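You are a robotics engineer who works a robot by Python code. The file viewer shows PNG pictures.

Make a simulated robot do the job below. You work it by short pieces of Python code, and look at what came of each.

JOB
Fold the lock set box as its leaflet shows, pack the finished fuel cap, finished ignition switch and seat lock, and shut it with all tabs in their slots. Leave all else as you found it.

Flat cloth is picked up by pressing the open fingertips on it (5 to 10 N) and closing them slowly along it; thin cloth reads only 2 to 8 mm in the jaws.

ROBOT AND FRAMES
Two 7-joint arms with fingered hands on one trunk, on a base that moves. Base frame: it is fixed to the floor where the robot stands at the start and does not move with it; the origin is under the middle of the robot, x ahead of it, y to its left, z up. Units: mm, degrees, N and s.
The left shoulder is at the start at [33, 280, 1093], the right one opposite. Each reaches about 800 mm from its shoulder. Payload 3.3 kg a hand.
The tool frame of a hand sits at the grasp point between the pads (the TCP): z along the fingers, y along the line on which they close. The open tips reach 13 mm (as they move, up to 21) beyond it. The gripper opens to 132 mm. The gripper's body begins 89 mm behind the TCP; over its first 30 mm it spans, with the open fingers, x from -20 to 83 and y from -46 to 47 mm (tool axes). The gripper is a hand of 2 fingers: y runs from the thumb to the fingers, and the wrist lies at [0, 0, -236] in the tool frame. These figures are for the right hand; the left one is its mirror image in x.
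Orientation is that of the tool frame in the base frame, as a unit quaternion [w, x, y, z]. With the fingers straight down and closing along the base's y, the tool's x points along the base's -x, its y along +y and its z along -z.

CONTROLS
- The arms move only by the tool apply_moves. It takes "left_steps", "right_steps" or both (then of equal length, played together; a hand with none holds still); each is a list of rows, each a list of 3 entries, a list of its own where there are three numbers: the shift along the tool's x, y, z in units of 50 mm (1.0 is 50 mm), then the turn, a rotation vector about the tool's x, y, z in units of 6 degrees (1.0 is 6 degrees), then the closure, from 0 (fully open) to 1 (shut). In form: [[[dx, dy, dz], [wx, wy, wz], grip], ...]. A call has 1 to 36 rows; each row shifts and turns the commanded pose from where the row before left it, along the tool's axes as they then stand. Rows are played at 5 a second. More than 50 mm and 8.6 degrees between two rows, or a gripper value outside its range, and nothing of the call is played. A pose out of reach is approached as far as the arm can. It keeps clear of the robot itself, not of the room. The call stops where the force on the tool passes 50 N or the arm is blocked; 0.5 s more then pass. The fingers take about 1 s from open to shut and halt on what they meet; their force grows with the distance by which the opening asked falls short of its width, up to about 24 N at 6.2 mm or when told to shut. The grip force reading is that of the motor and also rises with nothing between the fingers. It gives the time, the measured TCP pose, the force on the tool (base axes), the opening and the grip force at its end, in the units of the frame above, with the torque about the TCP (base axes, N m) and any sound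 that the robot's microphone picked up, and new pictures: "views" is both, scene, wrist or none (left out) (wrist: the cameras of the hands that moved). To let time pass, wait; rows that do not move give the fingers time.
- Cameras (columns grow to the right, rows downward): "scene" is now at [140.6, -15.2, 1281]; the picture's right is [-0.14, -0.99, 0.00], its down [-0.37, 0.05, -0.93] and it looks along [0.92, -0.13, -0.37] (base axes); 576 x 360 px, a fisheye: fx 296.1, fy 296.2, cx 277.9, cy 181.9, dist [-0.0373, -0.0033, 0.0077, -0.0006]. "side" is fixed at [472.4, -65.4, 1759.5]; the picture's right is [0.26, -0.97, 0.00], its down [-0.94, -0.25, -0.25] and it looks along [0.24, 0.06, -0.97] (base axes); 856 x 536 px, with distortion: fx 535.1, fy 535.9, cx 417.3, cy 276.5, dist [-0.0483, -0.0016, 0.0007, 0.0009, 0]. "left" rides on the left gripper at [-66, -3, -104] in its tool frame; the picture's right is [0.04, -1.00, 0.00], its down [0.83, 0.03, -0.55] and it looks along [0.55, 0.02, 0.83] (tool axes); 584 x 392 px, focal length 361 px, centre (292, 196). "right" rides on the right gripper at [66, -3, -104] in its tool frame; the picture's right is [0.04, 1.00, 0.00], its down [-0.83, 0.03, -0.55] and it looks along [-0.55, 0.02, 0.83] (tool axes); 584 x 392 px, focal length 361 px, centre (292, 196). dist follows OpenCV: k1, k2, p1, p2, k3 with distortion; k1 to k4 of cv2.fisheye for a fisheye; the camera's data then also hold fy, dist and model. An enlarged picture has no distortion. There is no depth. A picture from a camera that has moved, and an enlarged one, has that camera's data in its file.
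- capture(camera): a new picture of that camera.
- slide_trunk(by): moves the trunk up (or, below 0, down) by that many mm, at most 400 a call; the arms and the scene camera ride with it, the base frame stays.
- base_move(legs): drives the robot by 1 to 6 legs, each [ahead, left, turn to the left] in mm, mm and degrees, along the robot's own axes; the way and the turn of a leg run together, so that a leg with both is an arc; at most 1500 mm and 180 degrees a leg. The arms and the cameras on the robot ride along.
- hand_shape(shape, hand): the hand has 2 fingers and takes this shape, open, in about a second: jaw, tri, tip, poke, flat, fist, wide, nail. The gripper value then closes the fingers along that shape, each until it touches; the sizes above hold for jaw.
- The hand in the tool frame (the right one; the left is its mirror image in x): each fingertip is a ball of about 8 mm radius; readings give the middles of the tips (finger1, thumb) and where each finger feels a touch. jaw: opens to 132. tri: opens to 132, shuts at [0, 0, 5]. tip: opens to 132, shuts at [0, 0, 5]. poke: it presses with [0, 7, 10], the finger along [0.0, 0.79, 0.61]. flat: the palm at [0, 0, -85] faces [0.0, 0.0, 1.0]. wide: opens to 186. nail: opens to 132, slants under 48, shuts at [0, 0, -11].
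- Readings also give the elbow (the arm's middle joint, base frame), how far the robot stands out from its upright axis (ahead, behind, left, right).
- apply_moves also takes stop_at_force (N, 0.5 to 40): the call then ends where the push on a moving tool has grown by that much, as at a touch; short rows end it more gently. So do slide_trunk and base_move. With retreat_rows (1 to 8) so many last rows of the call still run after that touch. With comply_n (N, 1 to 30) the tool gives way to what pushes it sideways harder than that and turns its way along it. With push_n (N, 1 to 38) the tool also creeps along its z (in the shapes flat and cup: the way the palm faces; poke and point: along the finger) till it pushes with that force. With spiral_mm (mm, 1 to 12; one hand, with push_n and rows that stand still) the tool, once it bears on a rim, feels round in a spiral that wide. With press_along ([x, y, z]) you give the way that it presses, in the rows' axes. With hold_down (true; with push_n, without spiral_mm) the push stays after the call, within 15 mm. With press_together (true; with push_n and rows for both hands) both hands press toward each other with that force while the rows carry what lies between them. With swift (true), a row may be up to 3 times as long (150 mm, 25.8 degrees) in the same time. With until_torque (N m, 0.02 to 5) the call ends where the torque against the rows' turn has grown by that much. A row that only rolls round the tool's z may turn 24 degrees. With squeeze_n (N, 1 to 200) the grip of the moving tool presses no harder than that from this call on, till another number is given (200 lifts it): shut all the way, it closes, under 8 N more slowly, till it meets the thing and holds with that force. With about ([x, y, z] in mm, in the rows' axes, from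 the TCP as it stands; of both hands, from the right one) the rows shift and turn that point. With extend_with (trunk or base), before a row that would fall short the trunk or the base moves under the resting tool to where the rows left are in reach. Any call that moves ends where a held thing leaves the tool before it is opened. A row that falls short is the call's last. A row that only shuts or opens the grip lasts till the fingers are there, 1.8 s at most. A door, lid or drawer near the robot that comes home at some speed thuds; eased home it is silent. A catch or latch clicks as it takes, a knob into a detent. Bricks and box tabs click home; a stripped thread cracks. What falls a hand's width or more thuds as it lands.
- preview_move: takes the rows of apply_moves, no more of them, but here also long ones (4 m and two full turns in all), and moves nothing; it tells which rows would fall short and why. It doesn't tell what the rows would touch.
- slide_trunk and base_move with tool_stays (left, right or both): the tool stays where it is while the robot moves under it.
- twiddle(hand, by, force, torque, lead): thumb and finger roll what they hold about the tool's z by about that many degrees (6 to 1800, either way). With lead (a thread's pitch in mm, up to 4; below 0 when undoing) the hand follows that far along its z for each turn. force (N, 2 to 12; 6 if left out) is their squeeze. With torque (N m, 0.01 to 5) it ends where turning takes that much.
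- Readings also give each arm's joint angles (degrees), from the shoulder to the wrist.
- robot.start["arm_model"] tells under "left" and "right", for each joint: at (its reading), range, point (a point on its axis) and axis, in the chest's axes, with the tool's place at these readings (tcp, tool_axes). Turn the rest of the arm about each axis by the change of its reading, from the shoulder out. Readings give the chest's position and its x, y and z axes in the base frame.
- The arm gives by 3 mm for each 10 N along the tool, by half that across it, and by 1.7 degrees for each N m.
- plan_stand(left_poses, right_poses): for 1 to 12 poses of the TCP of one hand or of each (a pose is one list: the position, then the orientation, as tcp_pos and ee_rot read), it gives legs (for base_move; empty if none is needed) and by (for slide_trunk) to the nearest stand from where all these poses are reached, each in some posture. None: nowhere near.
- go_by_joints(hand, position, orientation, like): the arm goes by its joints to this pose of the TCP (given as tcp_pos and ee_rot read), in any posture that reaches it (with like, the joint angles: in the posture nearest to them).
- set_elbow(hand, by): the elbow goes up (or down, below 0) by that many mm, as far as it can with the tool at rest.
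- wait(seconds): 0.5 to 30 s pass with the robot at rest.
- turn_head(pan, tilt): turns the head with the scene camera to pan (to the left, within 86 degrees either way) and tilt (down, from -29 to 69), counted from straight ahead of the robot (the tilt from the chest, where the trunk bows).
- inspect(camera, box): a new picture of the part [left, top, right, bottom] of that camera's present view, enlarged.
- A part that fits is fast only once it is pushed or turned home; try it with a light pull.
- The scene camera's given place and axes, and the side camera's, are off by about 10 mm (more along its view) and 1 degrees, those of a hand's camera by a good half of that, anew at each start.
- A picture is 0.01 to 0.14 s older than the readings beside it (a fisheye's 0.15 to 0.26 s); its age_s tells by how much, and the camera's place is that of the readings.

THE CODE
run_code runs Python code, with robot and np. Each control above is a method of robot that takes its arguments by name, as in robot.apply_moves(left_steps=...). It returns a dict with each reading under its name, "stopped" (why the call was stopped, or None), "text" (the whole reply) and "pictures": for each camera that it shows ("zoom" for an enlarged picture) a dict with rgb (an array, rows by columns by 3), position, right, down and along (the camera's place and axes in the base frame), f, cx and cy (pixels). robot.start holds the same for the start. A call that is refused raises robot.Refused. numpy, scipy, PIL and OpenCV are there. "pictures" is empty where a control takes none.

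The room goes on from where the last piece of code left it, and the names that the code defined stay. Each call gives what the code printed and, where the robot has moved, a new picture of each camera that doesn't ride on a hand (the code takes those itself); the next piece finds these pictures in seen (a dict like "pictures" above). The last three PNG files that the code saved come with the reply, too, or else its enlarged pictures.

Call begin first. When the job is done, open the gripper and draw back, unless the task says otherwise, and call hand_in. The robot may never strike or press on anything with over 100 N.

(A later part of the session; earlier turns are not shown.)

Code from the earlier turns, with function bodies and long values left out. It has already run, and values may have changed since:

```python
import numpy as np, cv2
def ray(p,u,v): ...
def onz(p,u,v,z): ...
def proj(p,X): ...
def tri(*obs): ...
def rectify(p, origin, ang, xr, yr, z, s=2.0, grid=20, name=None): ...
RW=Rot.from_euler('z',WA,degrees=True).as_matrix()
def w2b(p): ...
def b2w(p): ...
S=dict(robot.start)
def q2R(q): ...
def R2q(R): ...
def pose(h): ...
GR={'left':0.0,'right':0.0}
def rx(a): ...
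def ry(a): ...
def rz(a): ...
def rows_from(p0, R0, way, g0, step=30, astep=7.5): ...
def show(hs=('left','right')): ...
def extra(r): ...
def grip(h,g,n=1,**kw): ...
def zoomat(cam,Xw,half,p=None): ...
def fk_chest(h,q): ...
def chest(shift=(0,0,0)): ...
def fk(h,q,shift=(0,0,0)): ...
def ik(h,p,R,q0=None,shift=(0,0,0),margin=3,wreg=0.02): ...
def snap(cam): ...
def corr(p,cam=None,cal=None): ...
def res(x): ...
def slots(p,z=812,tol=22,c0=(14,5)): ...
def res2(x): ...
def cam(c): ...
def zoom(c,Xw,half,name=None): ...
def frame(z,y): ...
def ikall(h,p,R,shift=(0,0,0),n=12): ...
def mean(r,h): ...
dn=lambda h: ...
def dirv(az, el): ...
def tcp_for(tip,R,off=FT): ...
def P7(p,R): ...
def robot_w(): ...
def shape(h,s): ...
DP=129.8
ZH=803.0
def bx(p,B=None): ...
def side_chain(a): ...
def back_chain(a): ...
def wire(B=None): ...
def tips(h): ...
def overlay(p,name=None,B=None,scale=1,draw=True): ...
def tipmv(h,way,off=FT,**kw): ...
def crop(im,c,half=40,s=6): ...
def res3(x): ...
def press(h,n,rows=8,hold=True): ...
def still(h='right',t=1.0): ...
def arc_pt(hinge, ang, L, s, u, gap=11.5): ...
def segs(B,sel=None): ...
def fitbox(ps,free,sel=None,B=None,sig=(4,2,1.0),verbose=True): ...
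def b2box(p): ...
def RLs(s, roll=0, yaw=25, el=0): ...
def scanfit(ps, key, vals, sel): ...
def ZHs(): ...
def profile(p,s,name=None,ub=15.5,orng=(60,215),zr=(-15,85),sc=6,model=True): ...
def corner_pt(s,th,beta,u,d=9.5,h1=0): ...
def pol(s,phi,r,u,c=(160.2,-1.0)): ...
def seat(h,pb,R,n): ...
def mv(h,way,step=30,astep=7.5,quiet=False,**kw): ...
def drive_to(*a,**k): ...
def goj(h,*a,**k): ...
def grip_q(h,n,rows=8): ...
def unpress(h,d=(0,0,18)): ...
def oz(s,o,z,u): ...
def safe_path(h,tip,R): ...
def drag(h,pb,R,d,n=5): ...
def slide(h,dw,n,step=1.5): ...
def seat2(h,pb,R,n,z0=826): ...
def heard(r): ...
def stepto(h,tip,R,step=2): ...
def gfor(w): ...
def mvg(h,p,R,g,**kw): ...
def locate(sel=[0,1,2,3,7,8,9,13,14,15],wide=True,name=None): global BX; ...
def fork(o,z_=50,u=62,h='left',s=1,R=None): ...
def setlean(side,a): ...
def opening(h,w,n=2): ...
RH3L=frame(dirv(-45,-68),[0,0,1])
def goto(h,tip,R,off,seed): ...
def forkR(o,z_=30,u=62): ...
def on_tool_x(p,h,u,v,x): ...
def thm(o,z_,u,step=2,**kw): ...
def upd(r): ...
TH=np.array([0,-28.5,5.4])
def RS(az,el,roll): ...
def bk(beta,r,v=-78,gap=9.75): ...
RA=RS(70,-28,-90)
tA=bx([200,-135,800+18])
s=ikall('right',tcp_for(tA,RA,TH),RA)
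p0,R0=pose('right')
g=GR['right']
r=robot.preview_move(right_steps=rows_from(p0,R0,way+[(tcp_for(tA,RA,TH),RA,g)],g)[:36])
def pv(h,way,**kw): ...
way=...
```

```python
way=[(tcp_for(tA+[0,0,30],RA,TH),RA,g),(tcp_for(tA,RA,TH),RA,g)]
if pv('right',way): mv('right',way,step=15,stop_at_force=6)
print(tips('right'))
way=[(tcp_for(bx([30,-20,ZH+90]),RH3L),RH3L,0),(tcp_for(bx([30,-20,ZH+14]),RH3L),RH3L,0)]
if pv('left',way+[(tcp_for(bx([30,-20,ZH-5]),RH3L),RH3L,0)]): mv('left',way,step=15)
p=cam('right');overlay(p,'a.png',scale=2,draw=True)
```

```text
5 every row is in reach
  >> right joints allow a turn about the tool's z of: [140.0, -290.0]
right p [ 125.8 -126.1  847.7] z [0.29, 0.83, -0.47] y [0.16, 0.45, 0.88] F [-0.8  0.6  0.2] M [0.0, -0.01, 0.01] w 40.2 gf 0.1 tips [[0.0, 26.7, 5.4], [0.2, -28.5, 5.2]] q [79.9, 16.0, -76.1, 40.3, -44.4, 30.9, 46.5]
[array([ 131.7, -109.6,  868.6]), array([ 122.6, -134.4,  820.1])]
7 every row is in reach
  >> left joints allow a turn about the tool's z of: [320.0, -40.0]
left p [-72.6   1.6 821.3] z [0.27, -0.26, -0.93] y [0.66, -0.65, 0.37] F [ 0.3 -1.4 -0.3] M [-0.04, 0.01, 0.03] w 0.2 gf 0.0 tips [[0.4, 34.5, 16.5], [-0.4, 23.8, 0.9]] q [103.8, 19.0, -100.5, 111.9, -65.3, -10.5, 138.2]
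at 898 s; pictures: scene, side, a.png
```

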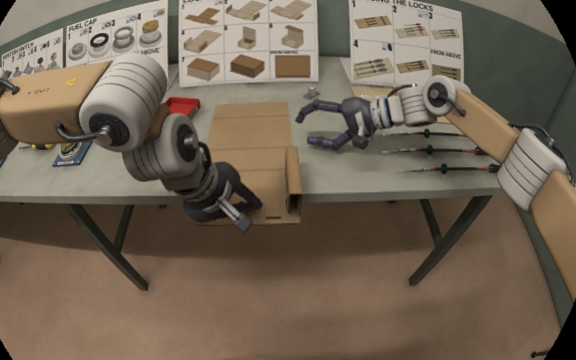

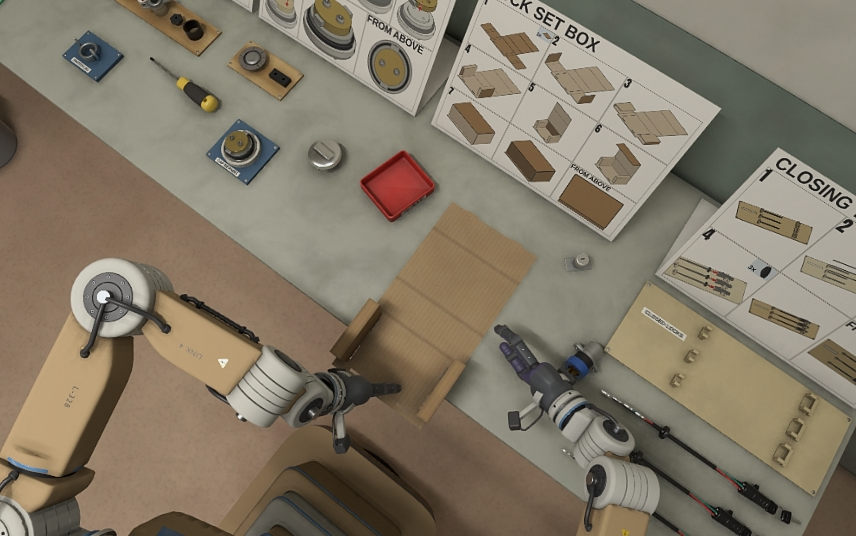

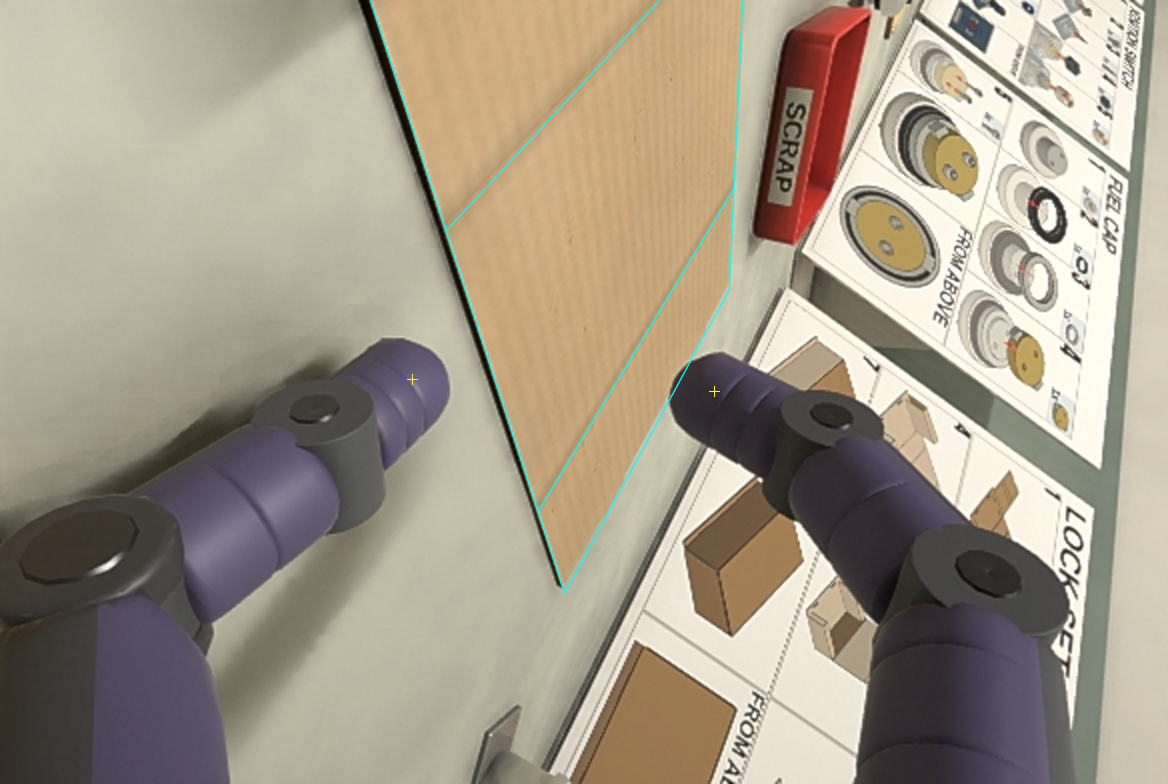

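```python
for zz in (8,5,2,-1,-4):
    stepto('left',bx([30,-20,ZH+zz]),RH3L)
p=cam('right');overlay(p,'a.png',scale=2,draw=False)
```

```text
[ 31.1 -20.2   9.4] F [ 1.  -0.4 -0.5] []
   [ 31.3 -20.3   5. ] F [-0.   0.9  2. ] []
   [ 31.3 -20.5   1.4] F [ 0.6 -1.   1.4] []
   [ 30.  -21.    0.9] F [ 0.2 -0.   1.6] []
   [ 31.8 -20.2  -2.3] F [ 0.1 -0.1  0.8] []
at 902 s; pictures: scene, side, a.png
```

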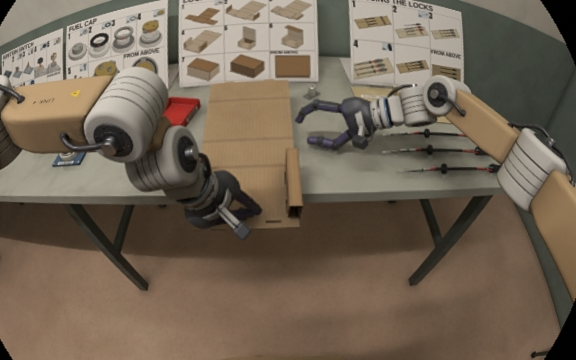

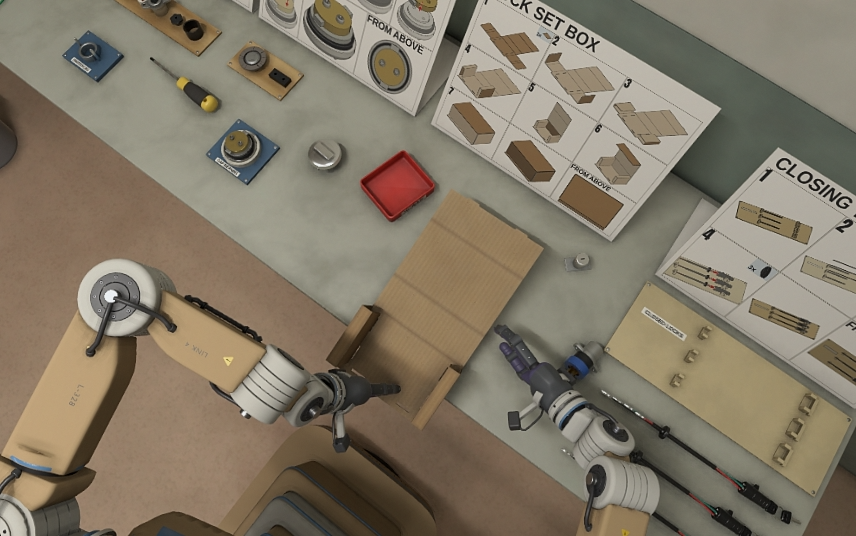

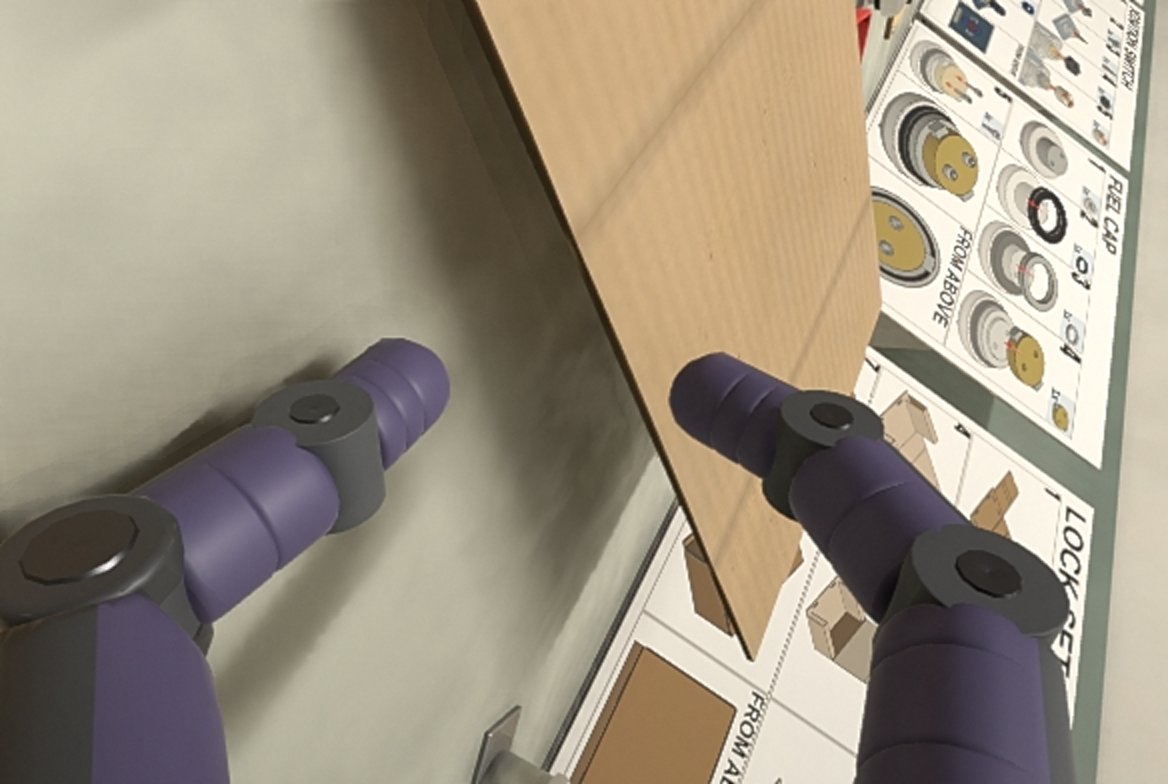

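```python
tipmv('right',(bx([202,-76,821]),RA),off=TH,quiet=True,step=10,stop_at_force=3)
tipmv('right',(bx([202,-76,826]),RA),off=TH,quiet=True,step=3)
print([b2box(t) for t in tips('right')])
for zz in (2,6,12,25):
    stepto('left',bx([30,-20,ZH+zz]),RH3L,step=3)
z=zoom('side',[70,10,800],150);overlay(z,'b.png')
p=cam('right');overlay(p,'a.png',scale=2,draw=False)
```

```text
[array([209.7, -51.1, 876.2]), array([200.5, -75.2, 827.5])]
   [ 30.7 -19.7   2.6] F [ 0.4 -0.9  0.7] []
   [ 31.8 -20.9   7.9] F [-0.5 -0.8 -0.3] []
   [ 31.4 -20.5  12.6] F [ 0.5  0.3 -0.3] []
   [ 32.9 -21.6  24.4] F [ 0.1 -0.3  0. ] []
at 910 s; pictures: scene, side, b.png, a.png
```

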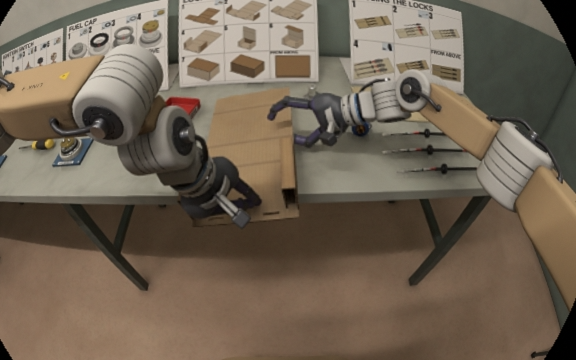

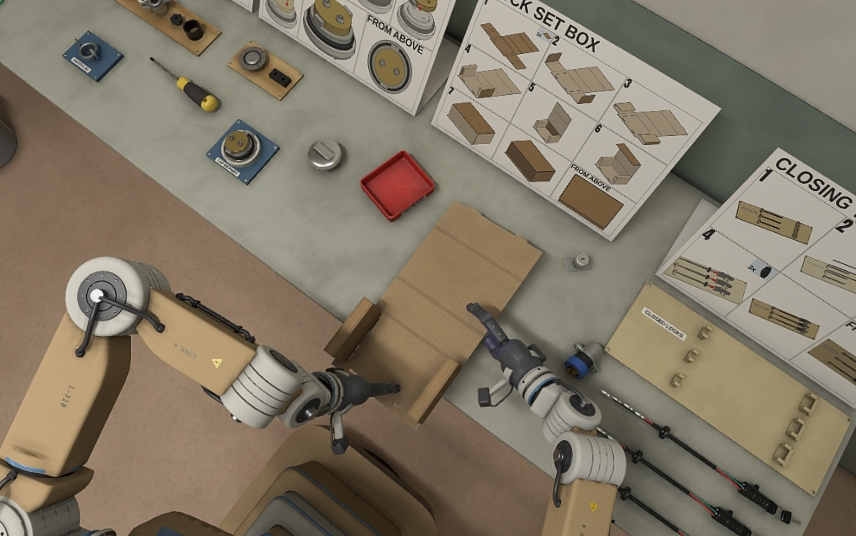

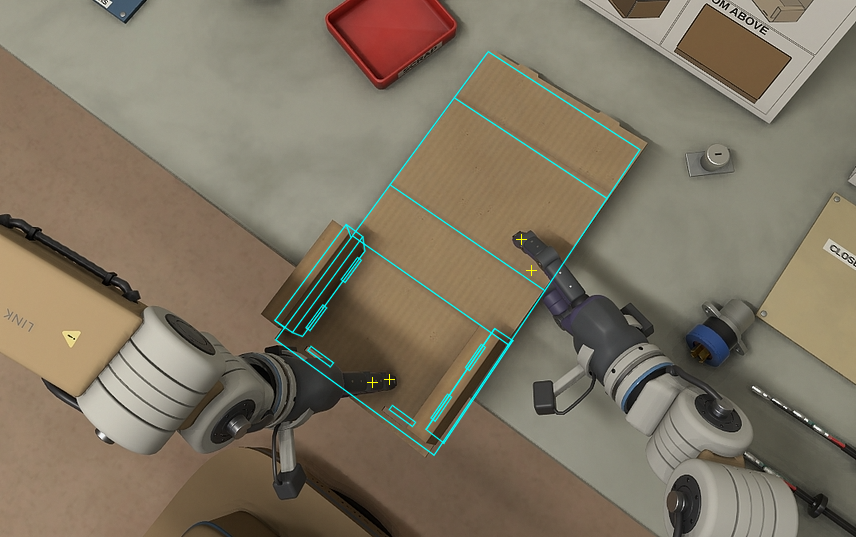

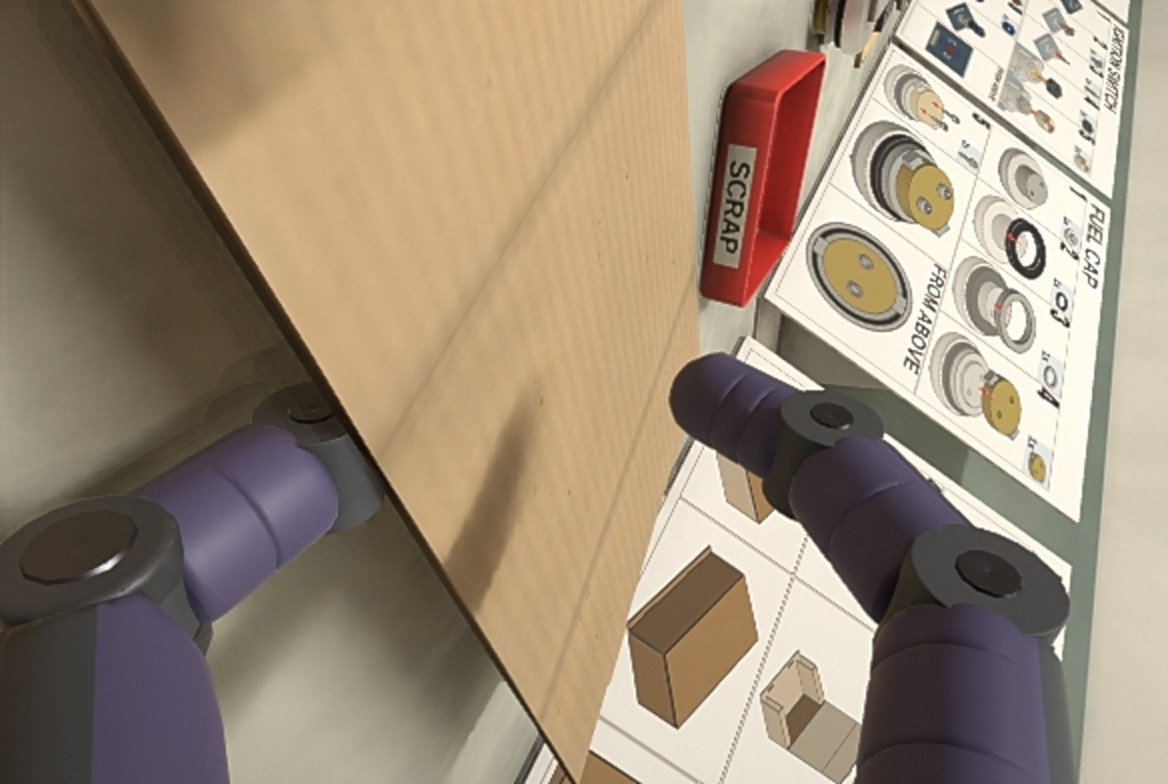

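```python
tipmv('left',[(bx([60,-21,ZH+42]),RH3L),(bx([103,-23,ZH+42]),RH3L)],quiet=True,step=15)
for zz in (28,22,17,13,10):
    stepto('left',bx([103,-23,ZH+zz]),RH3L,step=3)
    print('      FR',RW.T@np.array(S['right_force']))
z=zoom('side',[70,10,800],150);overlay(z,'b.png')
p=cam('right');overlay(p,'a.png',scale=2,draw=False)
```

```text
[105.5 -22.9  29.6] F [-0.2 -0.2  0.4] []
      FR [-0.3  0.7 -1.3]
   [104.7 -23.5  22.7] F [ 0.6 -0.5  0. ] []
      FR [-0.2  0.2 -0.2]
   [104.9 -23.7  18.9] F [-0.7  0.3 -0.1] []
      FR [-0.8 -0.3 -0.4]
   [102.8 -25.3  16.9] F [-2.6  2.1  5.9] []
      FR [ 1.4 -0.5 -2.9]
   [104.6 -24.   15.8] F [-2.4  2.5  9.5] []
      FR [ 0.9 -1.2 -3.7]
at 916 s; pictures: scene, side, b.png, a.png
```

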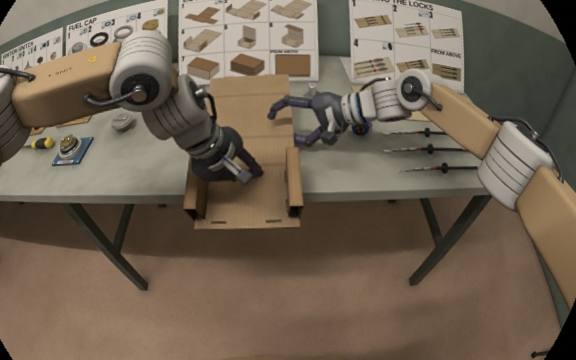

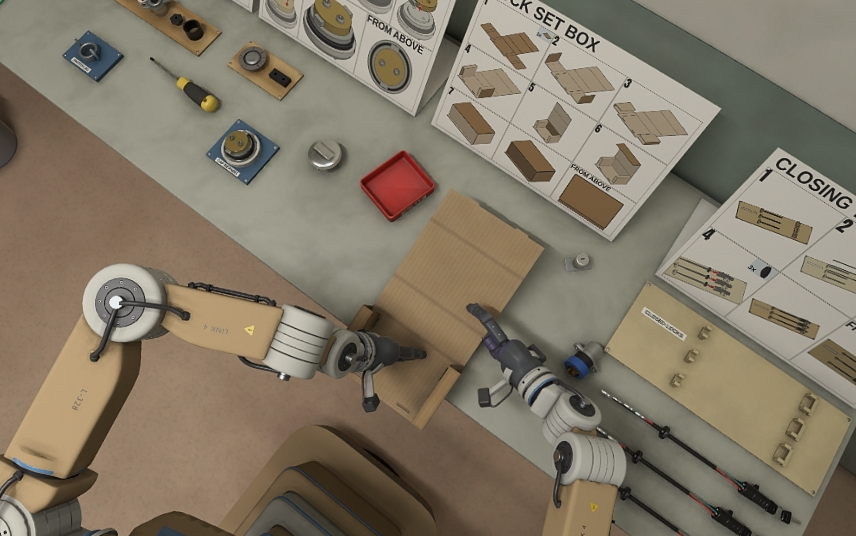

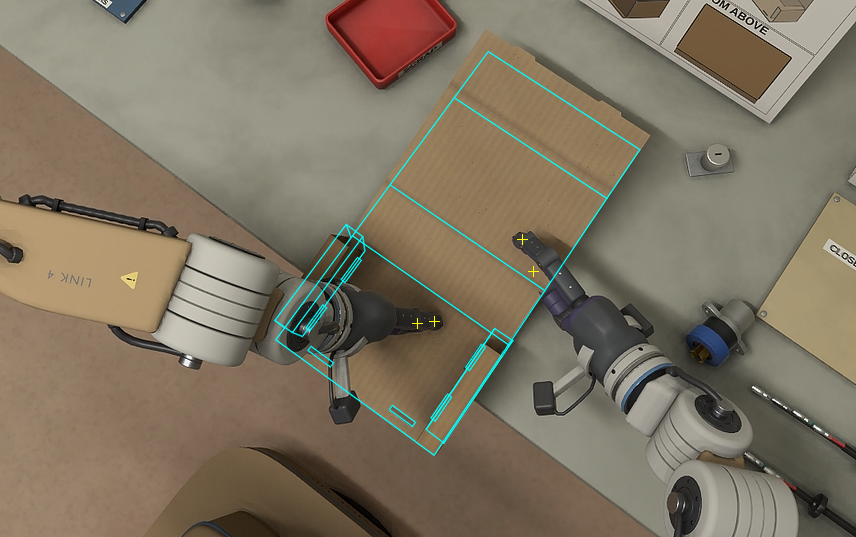

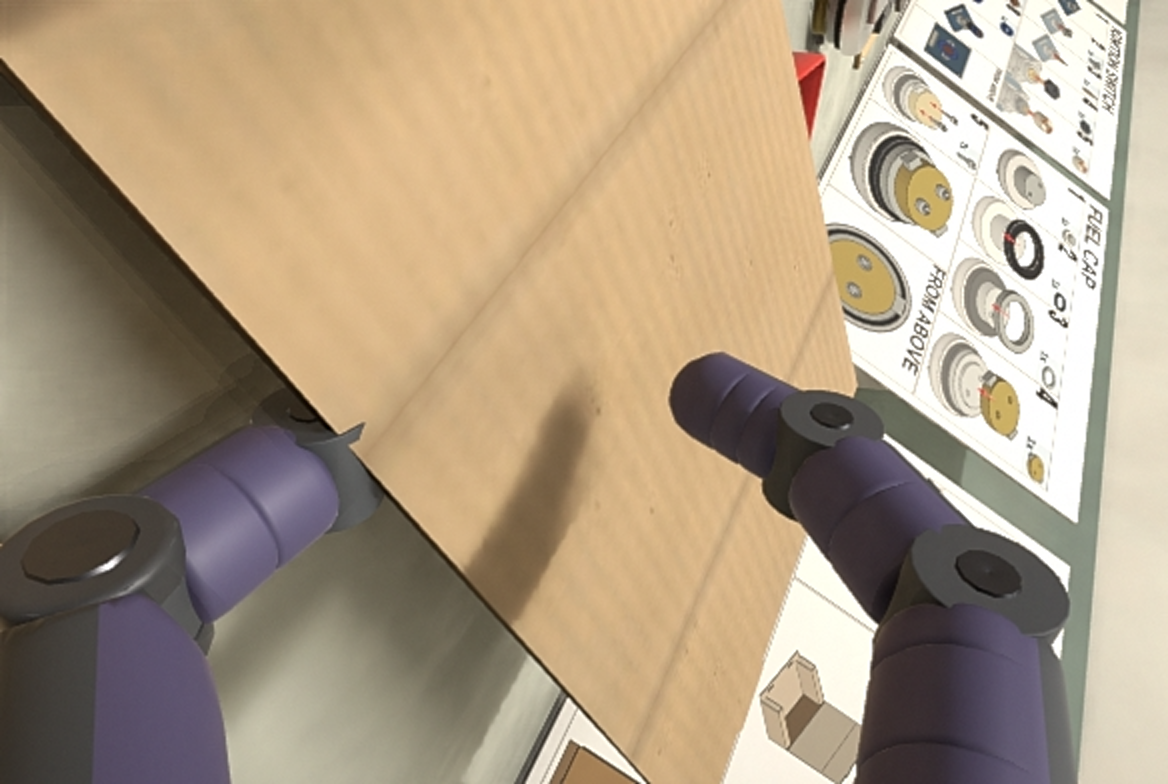

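```python
grip_q('left',14);print(b2box(tips('left')[0]),RW.T@np.array(S['right_force']))
grip_q('left',22);print(b2box(tips('left')[0]),RW.T@np.array(S['right_force']))
still(t=1)
z=zoom('side',[70,10,800],150);overlay(z,'b.png')
p=cam('right');overlay(p,'a.png',scale=2,draw=False)
```

```text
[105.2 -23.7 815.9] [ 1.3 -1.3 -5.1]
[106.2 -25.1 810.6] [-0.4 -0.6 -7.5]
    left meanF [-0.74, 2.64, 20.71] tip [ 27.  -27.6 811. ] [[1.0, 31.8, 16.0], None]
    right meanF [-1.03, -0.86, -7.29] tip [132.3 -53.  874.3] [None, [3.0, -31.8, -19.4]]
at 922 s; pictures: scene, side, b.png, a.png
```

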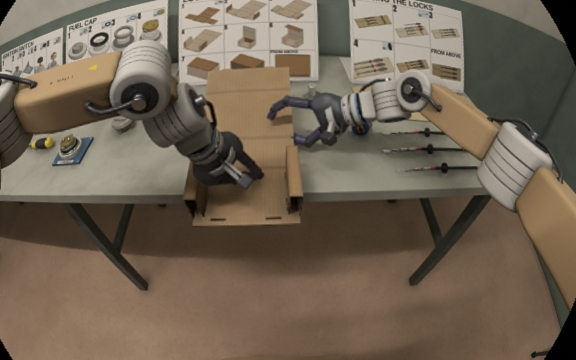

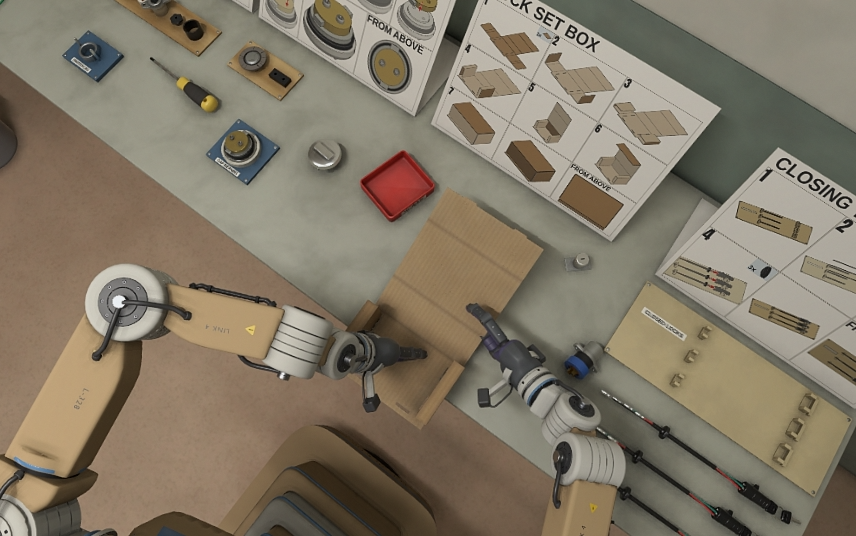

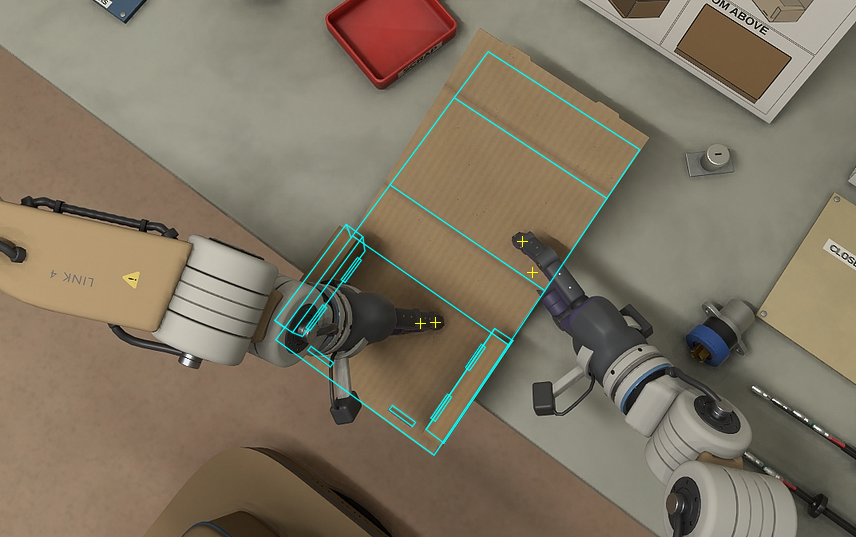

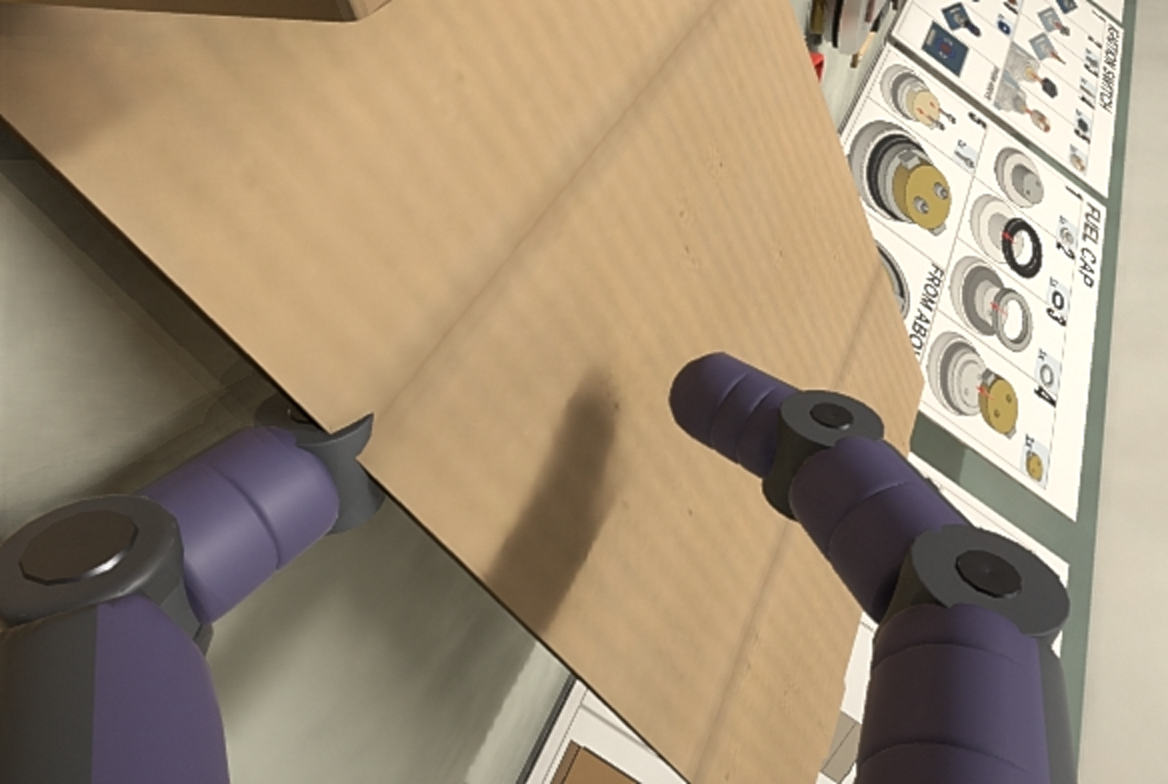

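```python
def lift(beta,r,el,roll,az=70,v=-78,step=4):
    R=RS(az,el,roll)
    rr=tipmv('right',(bk(beta,r,v),R),off=TH,quiet=True,step=step,astep=3)
    r2=upd(robot.wait(seconds=0.5));f=mean(r2,'right');t=b2box(tips('right')[1])-[DP,0,ZH]
    print((beta,r),t,'F',f,'M',round((t[0]*f[2]-t[2]*f[0])/1000,3),'L',b2box(tips('left')[0]),mean(r2,'left'),S.get('right_touch') if 'right_touch' in r2 else '')
lift(26,90,-24,-100)
lift(28,110,-18,-110)
lift(36,115,-14,-120)
z=zoom('side',[70,10,800],150);overlay(z,'b.png')
p=cam('right');overlay(p,'a.png',scale=2,draw=False)
```

```text
(26, 90) [ 84.1 -79.5  29.6] F [-0.4 -1.8 -4.8] M -0.392 L [105.6 -24.4 808.1] [ 4.1 -0.9 21.1] [None, [2.9, -29.4, -14.5]]
(28, 110) [100.8 -79.9  42.3] F [-0.3 -1.3 -3.2] M -0.309 L [105.6 -24.3 808.1] [ 4.1 -1.  21.9] [None, [2.3, -29.0, -14.1]]
(36, 115) [ 98.2 -80.2  57.4] F [ 1.1 -1.  -3. ] M -0.359 L [105.5 -24.3 808.1] [ 3.7 -0.8 21.6] [None, [0.7, -26.2, -8.6]]
at 927 s; pictures: scene, side, b.png, a.png
```

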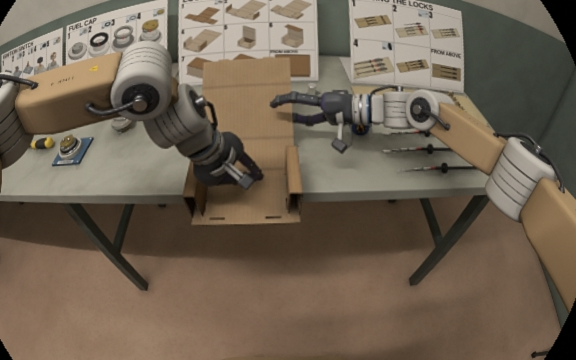

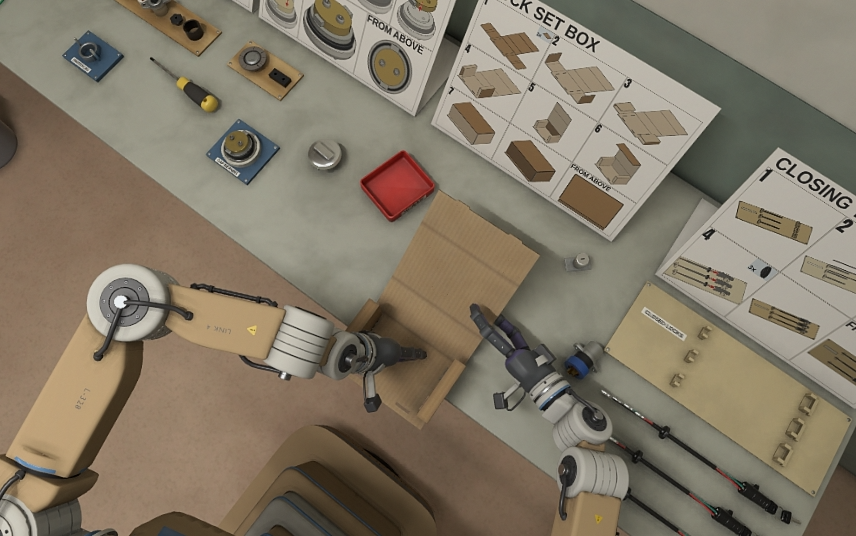

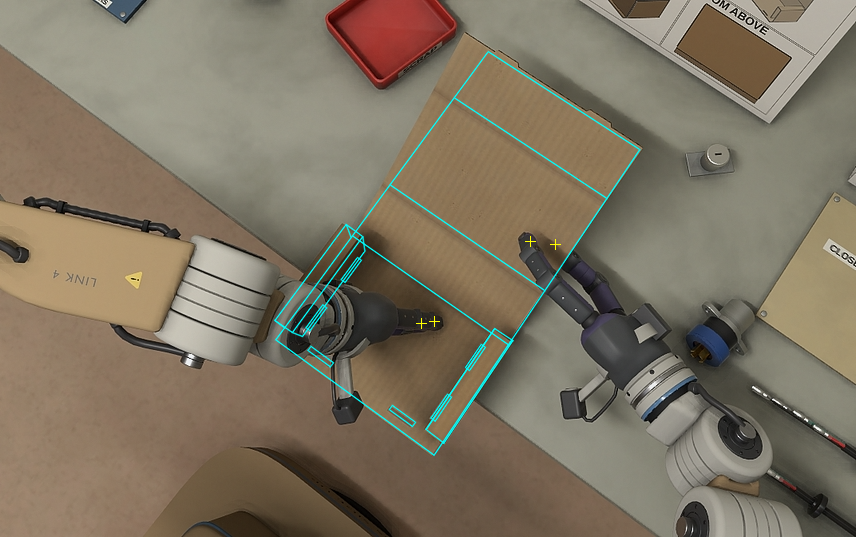

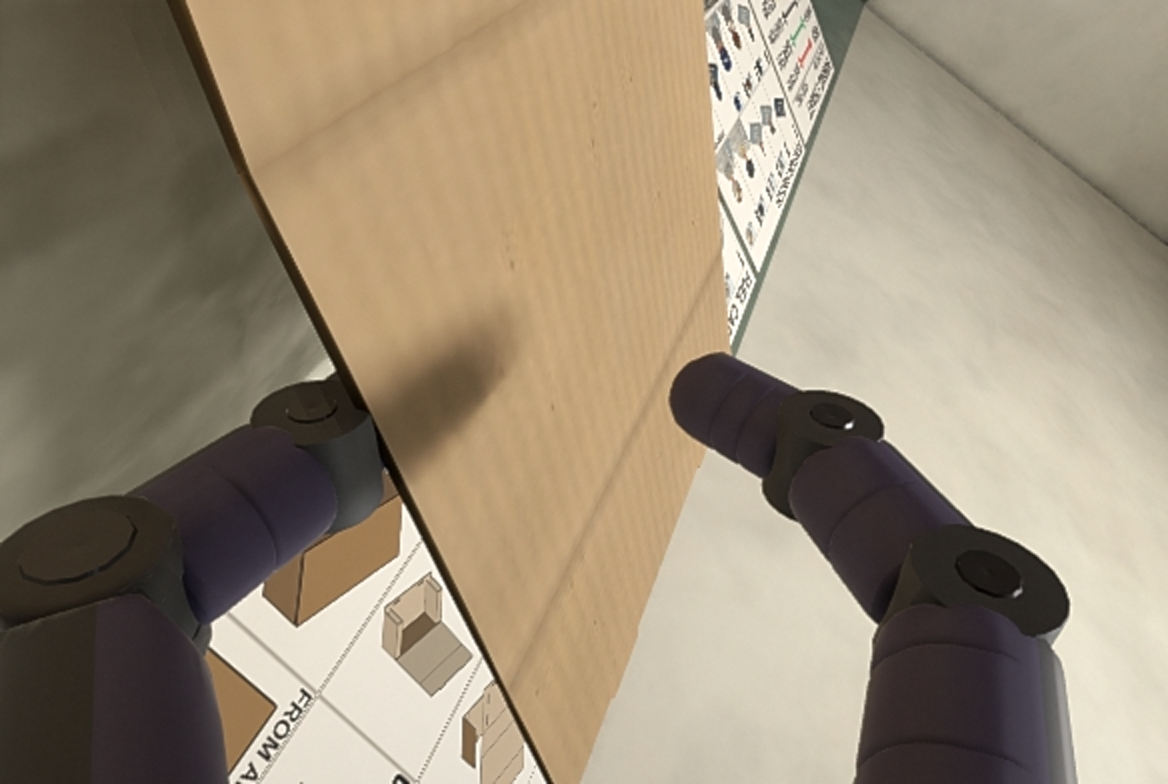

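```python
lift(46,115,-12,-130)
lift(56,115,-12,-140)
lift(66,115,-12,-150,az=72)
lift(76,112,-12,-158,az=75)
lift(84,108,-12,-164,az=77)
z=zoom('side',[70,10,800],150);overlay(z,'b.png')
p=cam('right');overlay(p,'a.png',scale=2,draw=False)
```

```text
(46, 115) [ 82.9 -79.2  75.4] F [ 1.7  0.2 -3.4] M -0.404 L [105.5 -24.4 808.2] [ 3.7 -1.1 22. ] [None, [2.5, -25.2, -6.5]]
(56, 115) [ 69.2 -81.3  89.1] F [ 1.8 -0.2 -3.1] M -0.38 L [105.3 -24.5 808.2] [ 3.1 -1.  20.9] [None, [1.7, -24.6, -6.5]]
(66, 115) [ 53.4 -79.6 102.2] F [ 2.1  0.1 -2.4] M -0.338 L [105.3 -24.5 808.2] [ 3.2 -0.8 21.6] [None, [2.1, -24.2, -3.2]]
(76, 112) [ 34.1 -79.1 108.7] F [3.3 1.  1.3] M -0.315 L [105.2 -24.6 808.2] [ 3.2 -0.8 21.6] [None, [2.3, -22.6, 1.3]]
(84, 108) [ 18.1 -79.6 108.4] F [3.2 1.1 1.8] M -0.317 L [105.1 -24.5 808.2] [ 3.2 -0.7 21.7] [None, [1.9, -21.7, 3.5]]
at 937 s; pictures: scene, side, b.png, a.png
```

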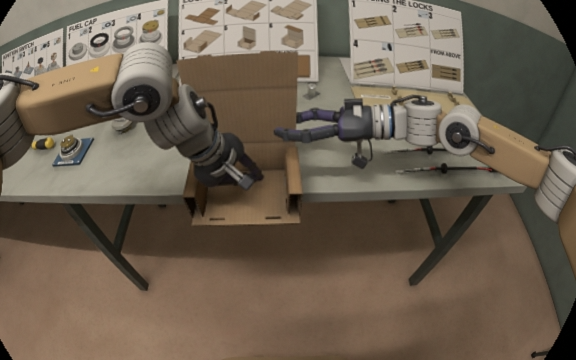

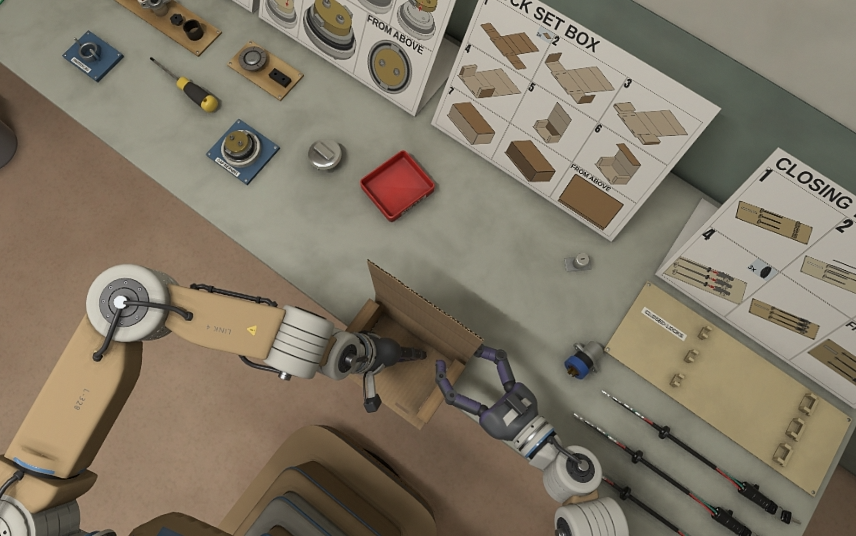

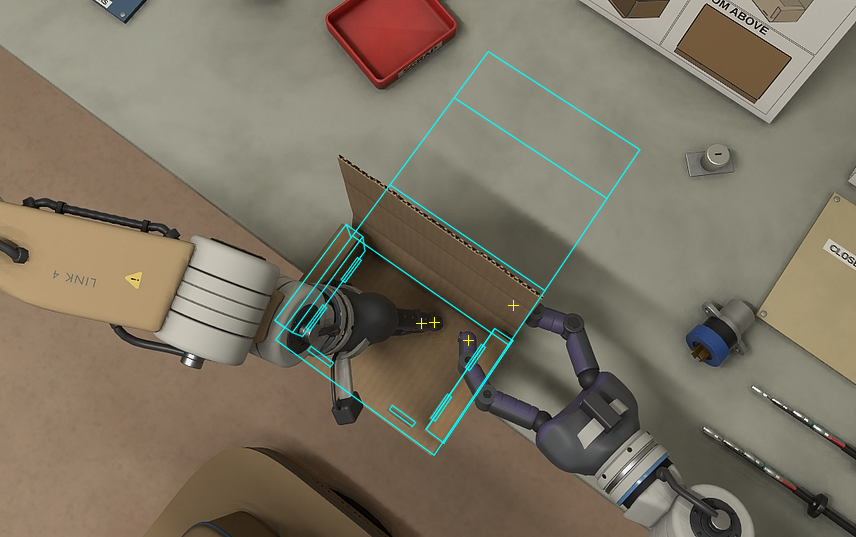

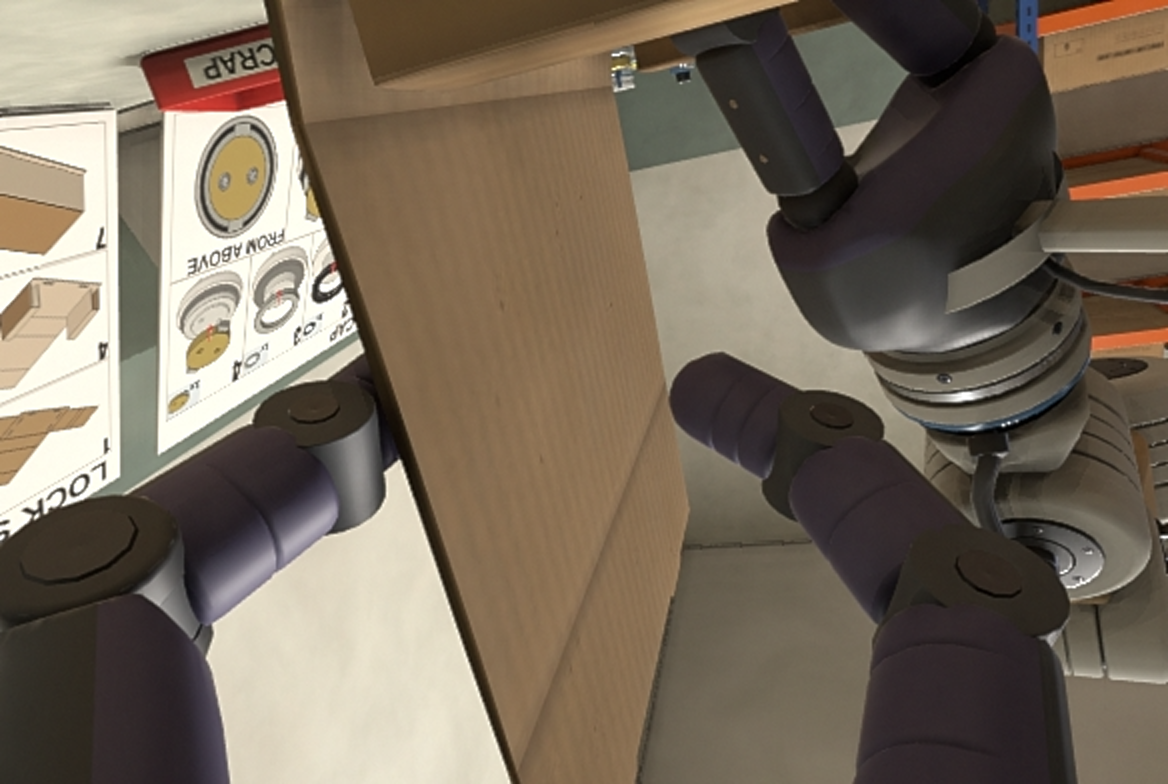

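```python
lift(89,104,-12,-166,az=78)
lift(93,102,-12,-166,az=78)
lift(96,100,-12,-166,az=78)
z=zoom('side',bx([130,0,860]),70);overlay(z,'b.png',draw=False)
p=cam('right');overlay(p,'a.png',scale=2,draw=False)
```

```text
(89, 104) [ 10.1 -79.4 106.3] F [ 3.  -0.5  2.4] M -0.3 L [105.2 -24.5 808.2] [ 3.7 -0.6 21.4] [None, [2.3, -21.7, 4.5]]
(93, 102) [  2.5 -78.7 104.9] F [2.7 0.5 2.2] M -0.279 L [105.2 -24.5 808.1] [ 3.4 -0.7 21.8] [None, [3.0, -21.7, 3.6]]
(96, 100) [ -1.5 -79.1 102.3] F [3.9 0.1 3. ] M -0.407 L [105.2 -24.6 808.2] [ 3.2 -1.1 21.5] [None, [3.9, -22.7, 4.2]]
at 941 s; pictures: scene, side, b.png, a.png
```

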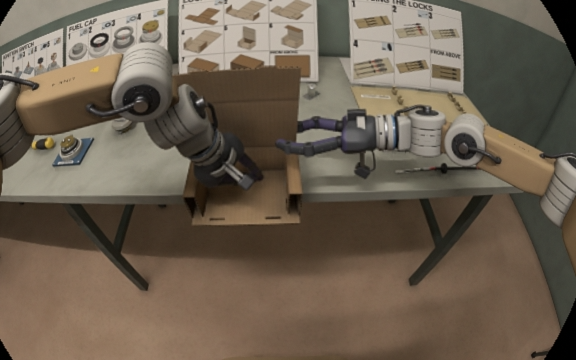

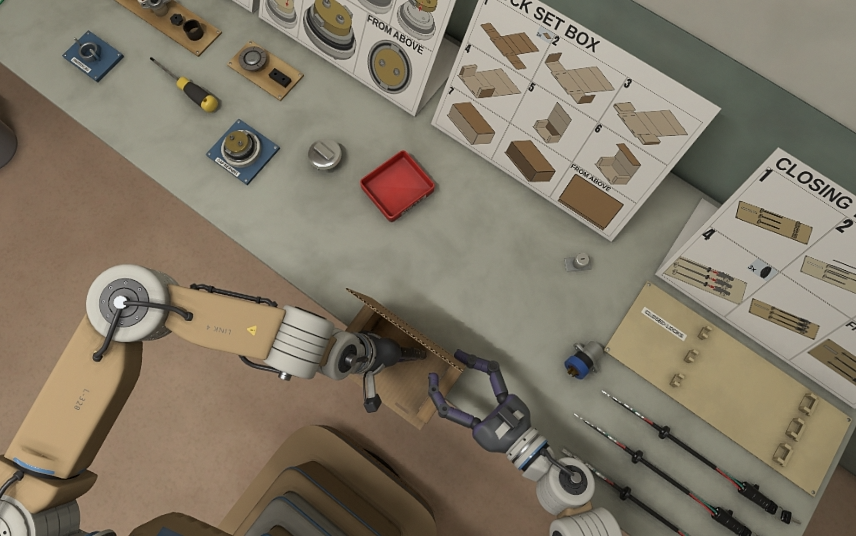

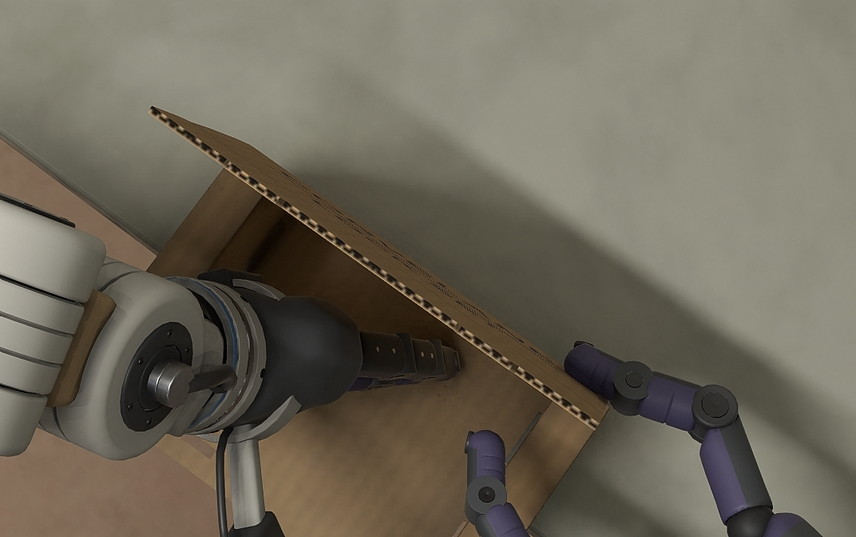

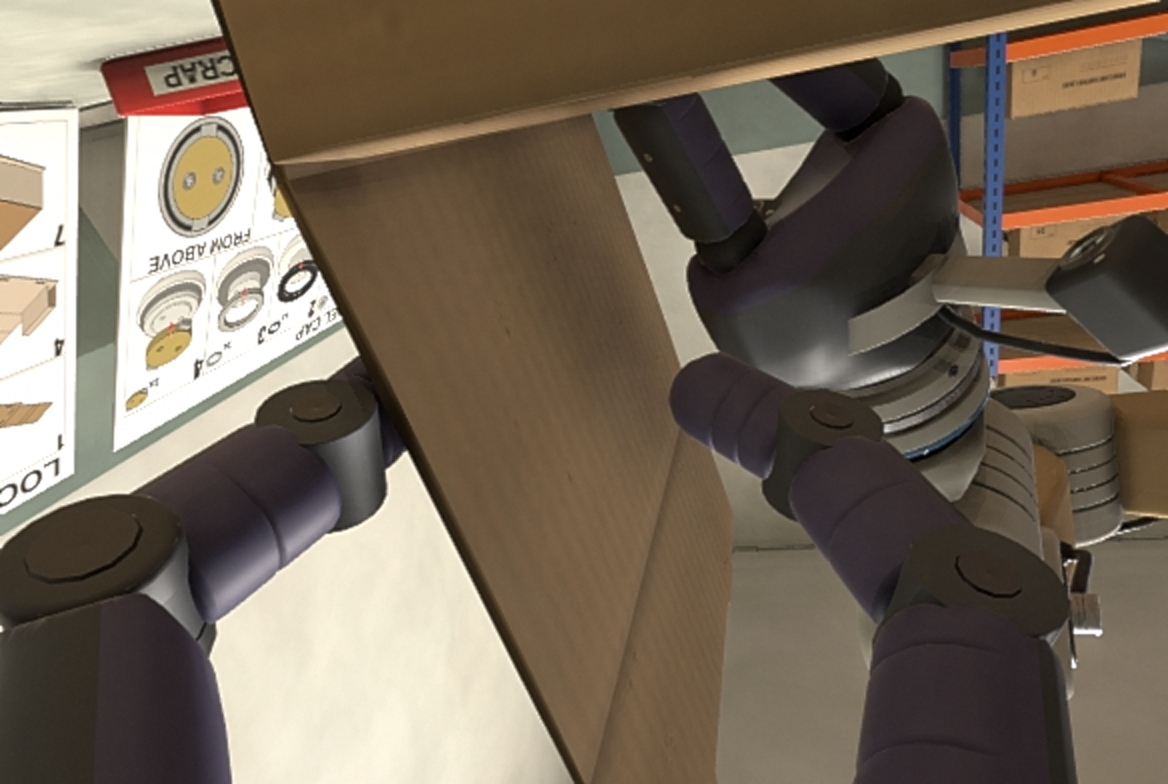

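```python
for t in (3,6,12,20):
    r=upd(robot.wait(seconds=t));print(S['time_s'],np.round(mean(r,'right'),2).tolist(),mean(r,'left'))
lift(92,102,-12,-166,az=78)
lift(88,104,-12,-166,az=78)
lift(82,104,-12,-164,az=77)
lift(74,104,-12,-158,az=75)
lift(66,106,-12,-150,az=73)
```

```text
944.3 [3.55, 0.96, 3.54] [ 3.2 -0.9 21.5]
950.3 [3.72, 0.63, 3.16] [ 3.2 -0.8 21.5]
962.3 [3.51, 0.57, 2.96] [ 3.1 -0.8 21.5]
982.3 [3.27, 0.71, 2.65] [ 3.1 -0.9 21.6]
(92, 102) [  6.1 -80.1 100.6] F [ 0.1 -0.3  0.5] M -0.012 L [105.1 -24.6 808.3] [ 3.3 -1.2 21.5] 
(88, 104) [ 13.1 -77.2 103.8] F [0.5 0.1 0.1] M -0.053 L [105.1 -24.6 808.3] [ 3.3 -0.7 21.4] 
(82, 104) [ 23.1 -79.7 100.3] F [-0.   0.  -0.1] M 0.001 L [105.1 -24.6 808.3] [ 2.8 -0.9 21.5] 
(74, 104) [ 37.9 -77.7  96.3] F [0.3 0.1 0.1] M -0.024 L [105.1 -24.6 808.3] [ 3.2 -0.9 21.9] 
(66, 106) [ 52.4 -78.7  91.3] F [ 0.  -0.2  0.1] M 0.0 L [105.1 -24.6 808.3] [ 3.1 -1.1 21.5]
at 991 s; pictures: scene, side
```

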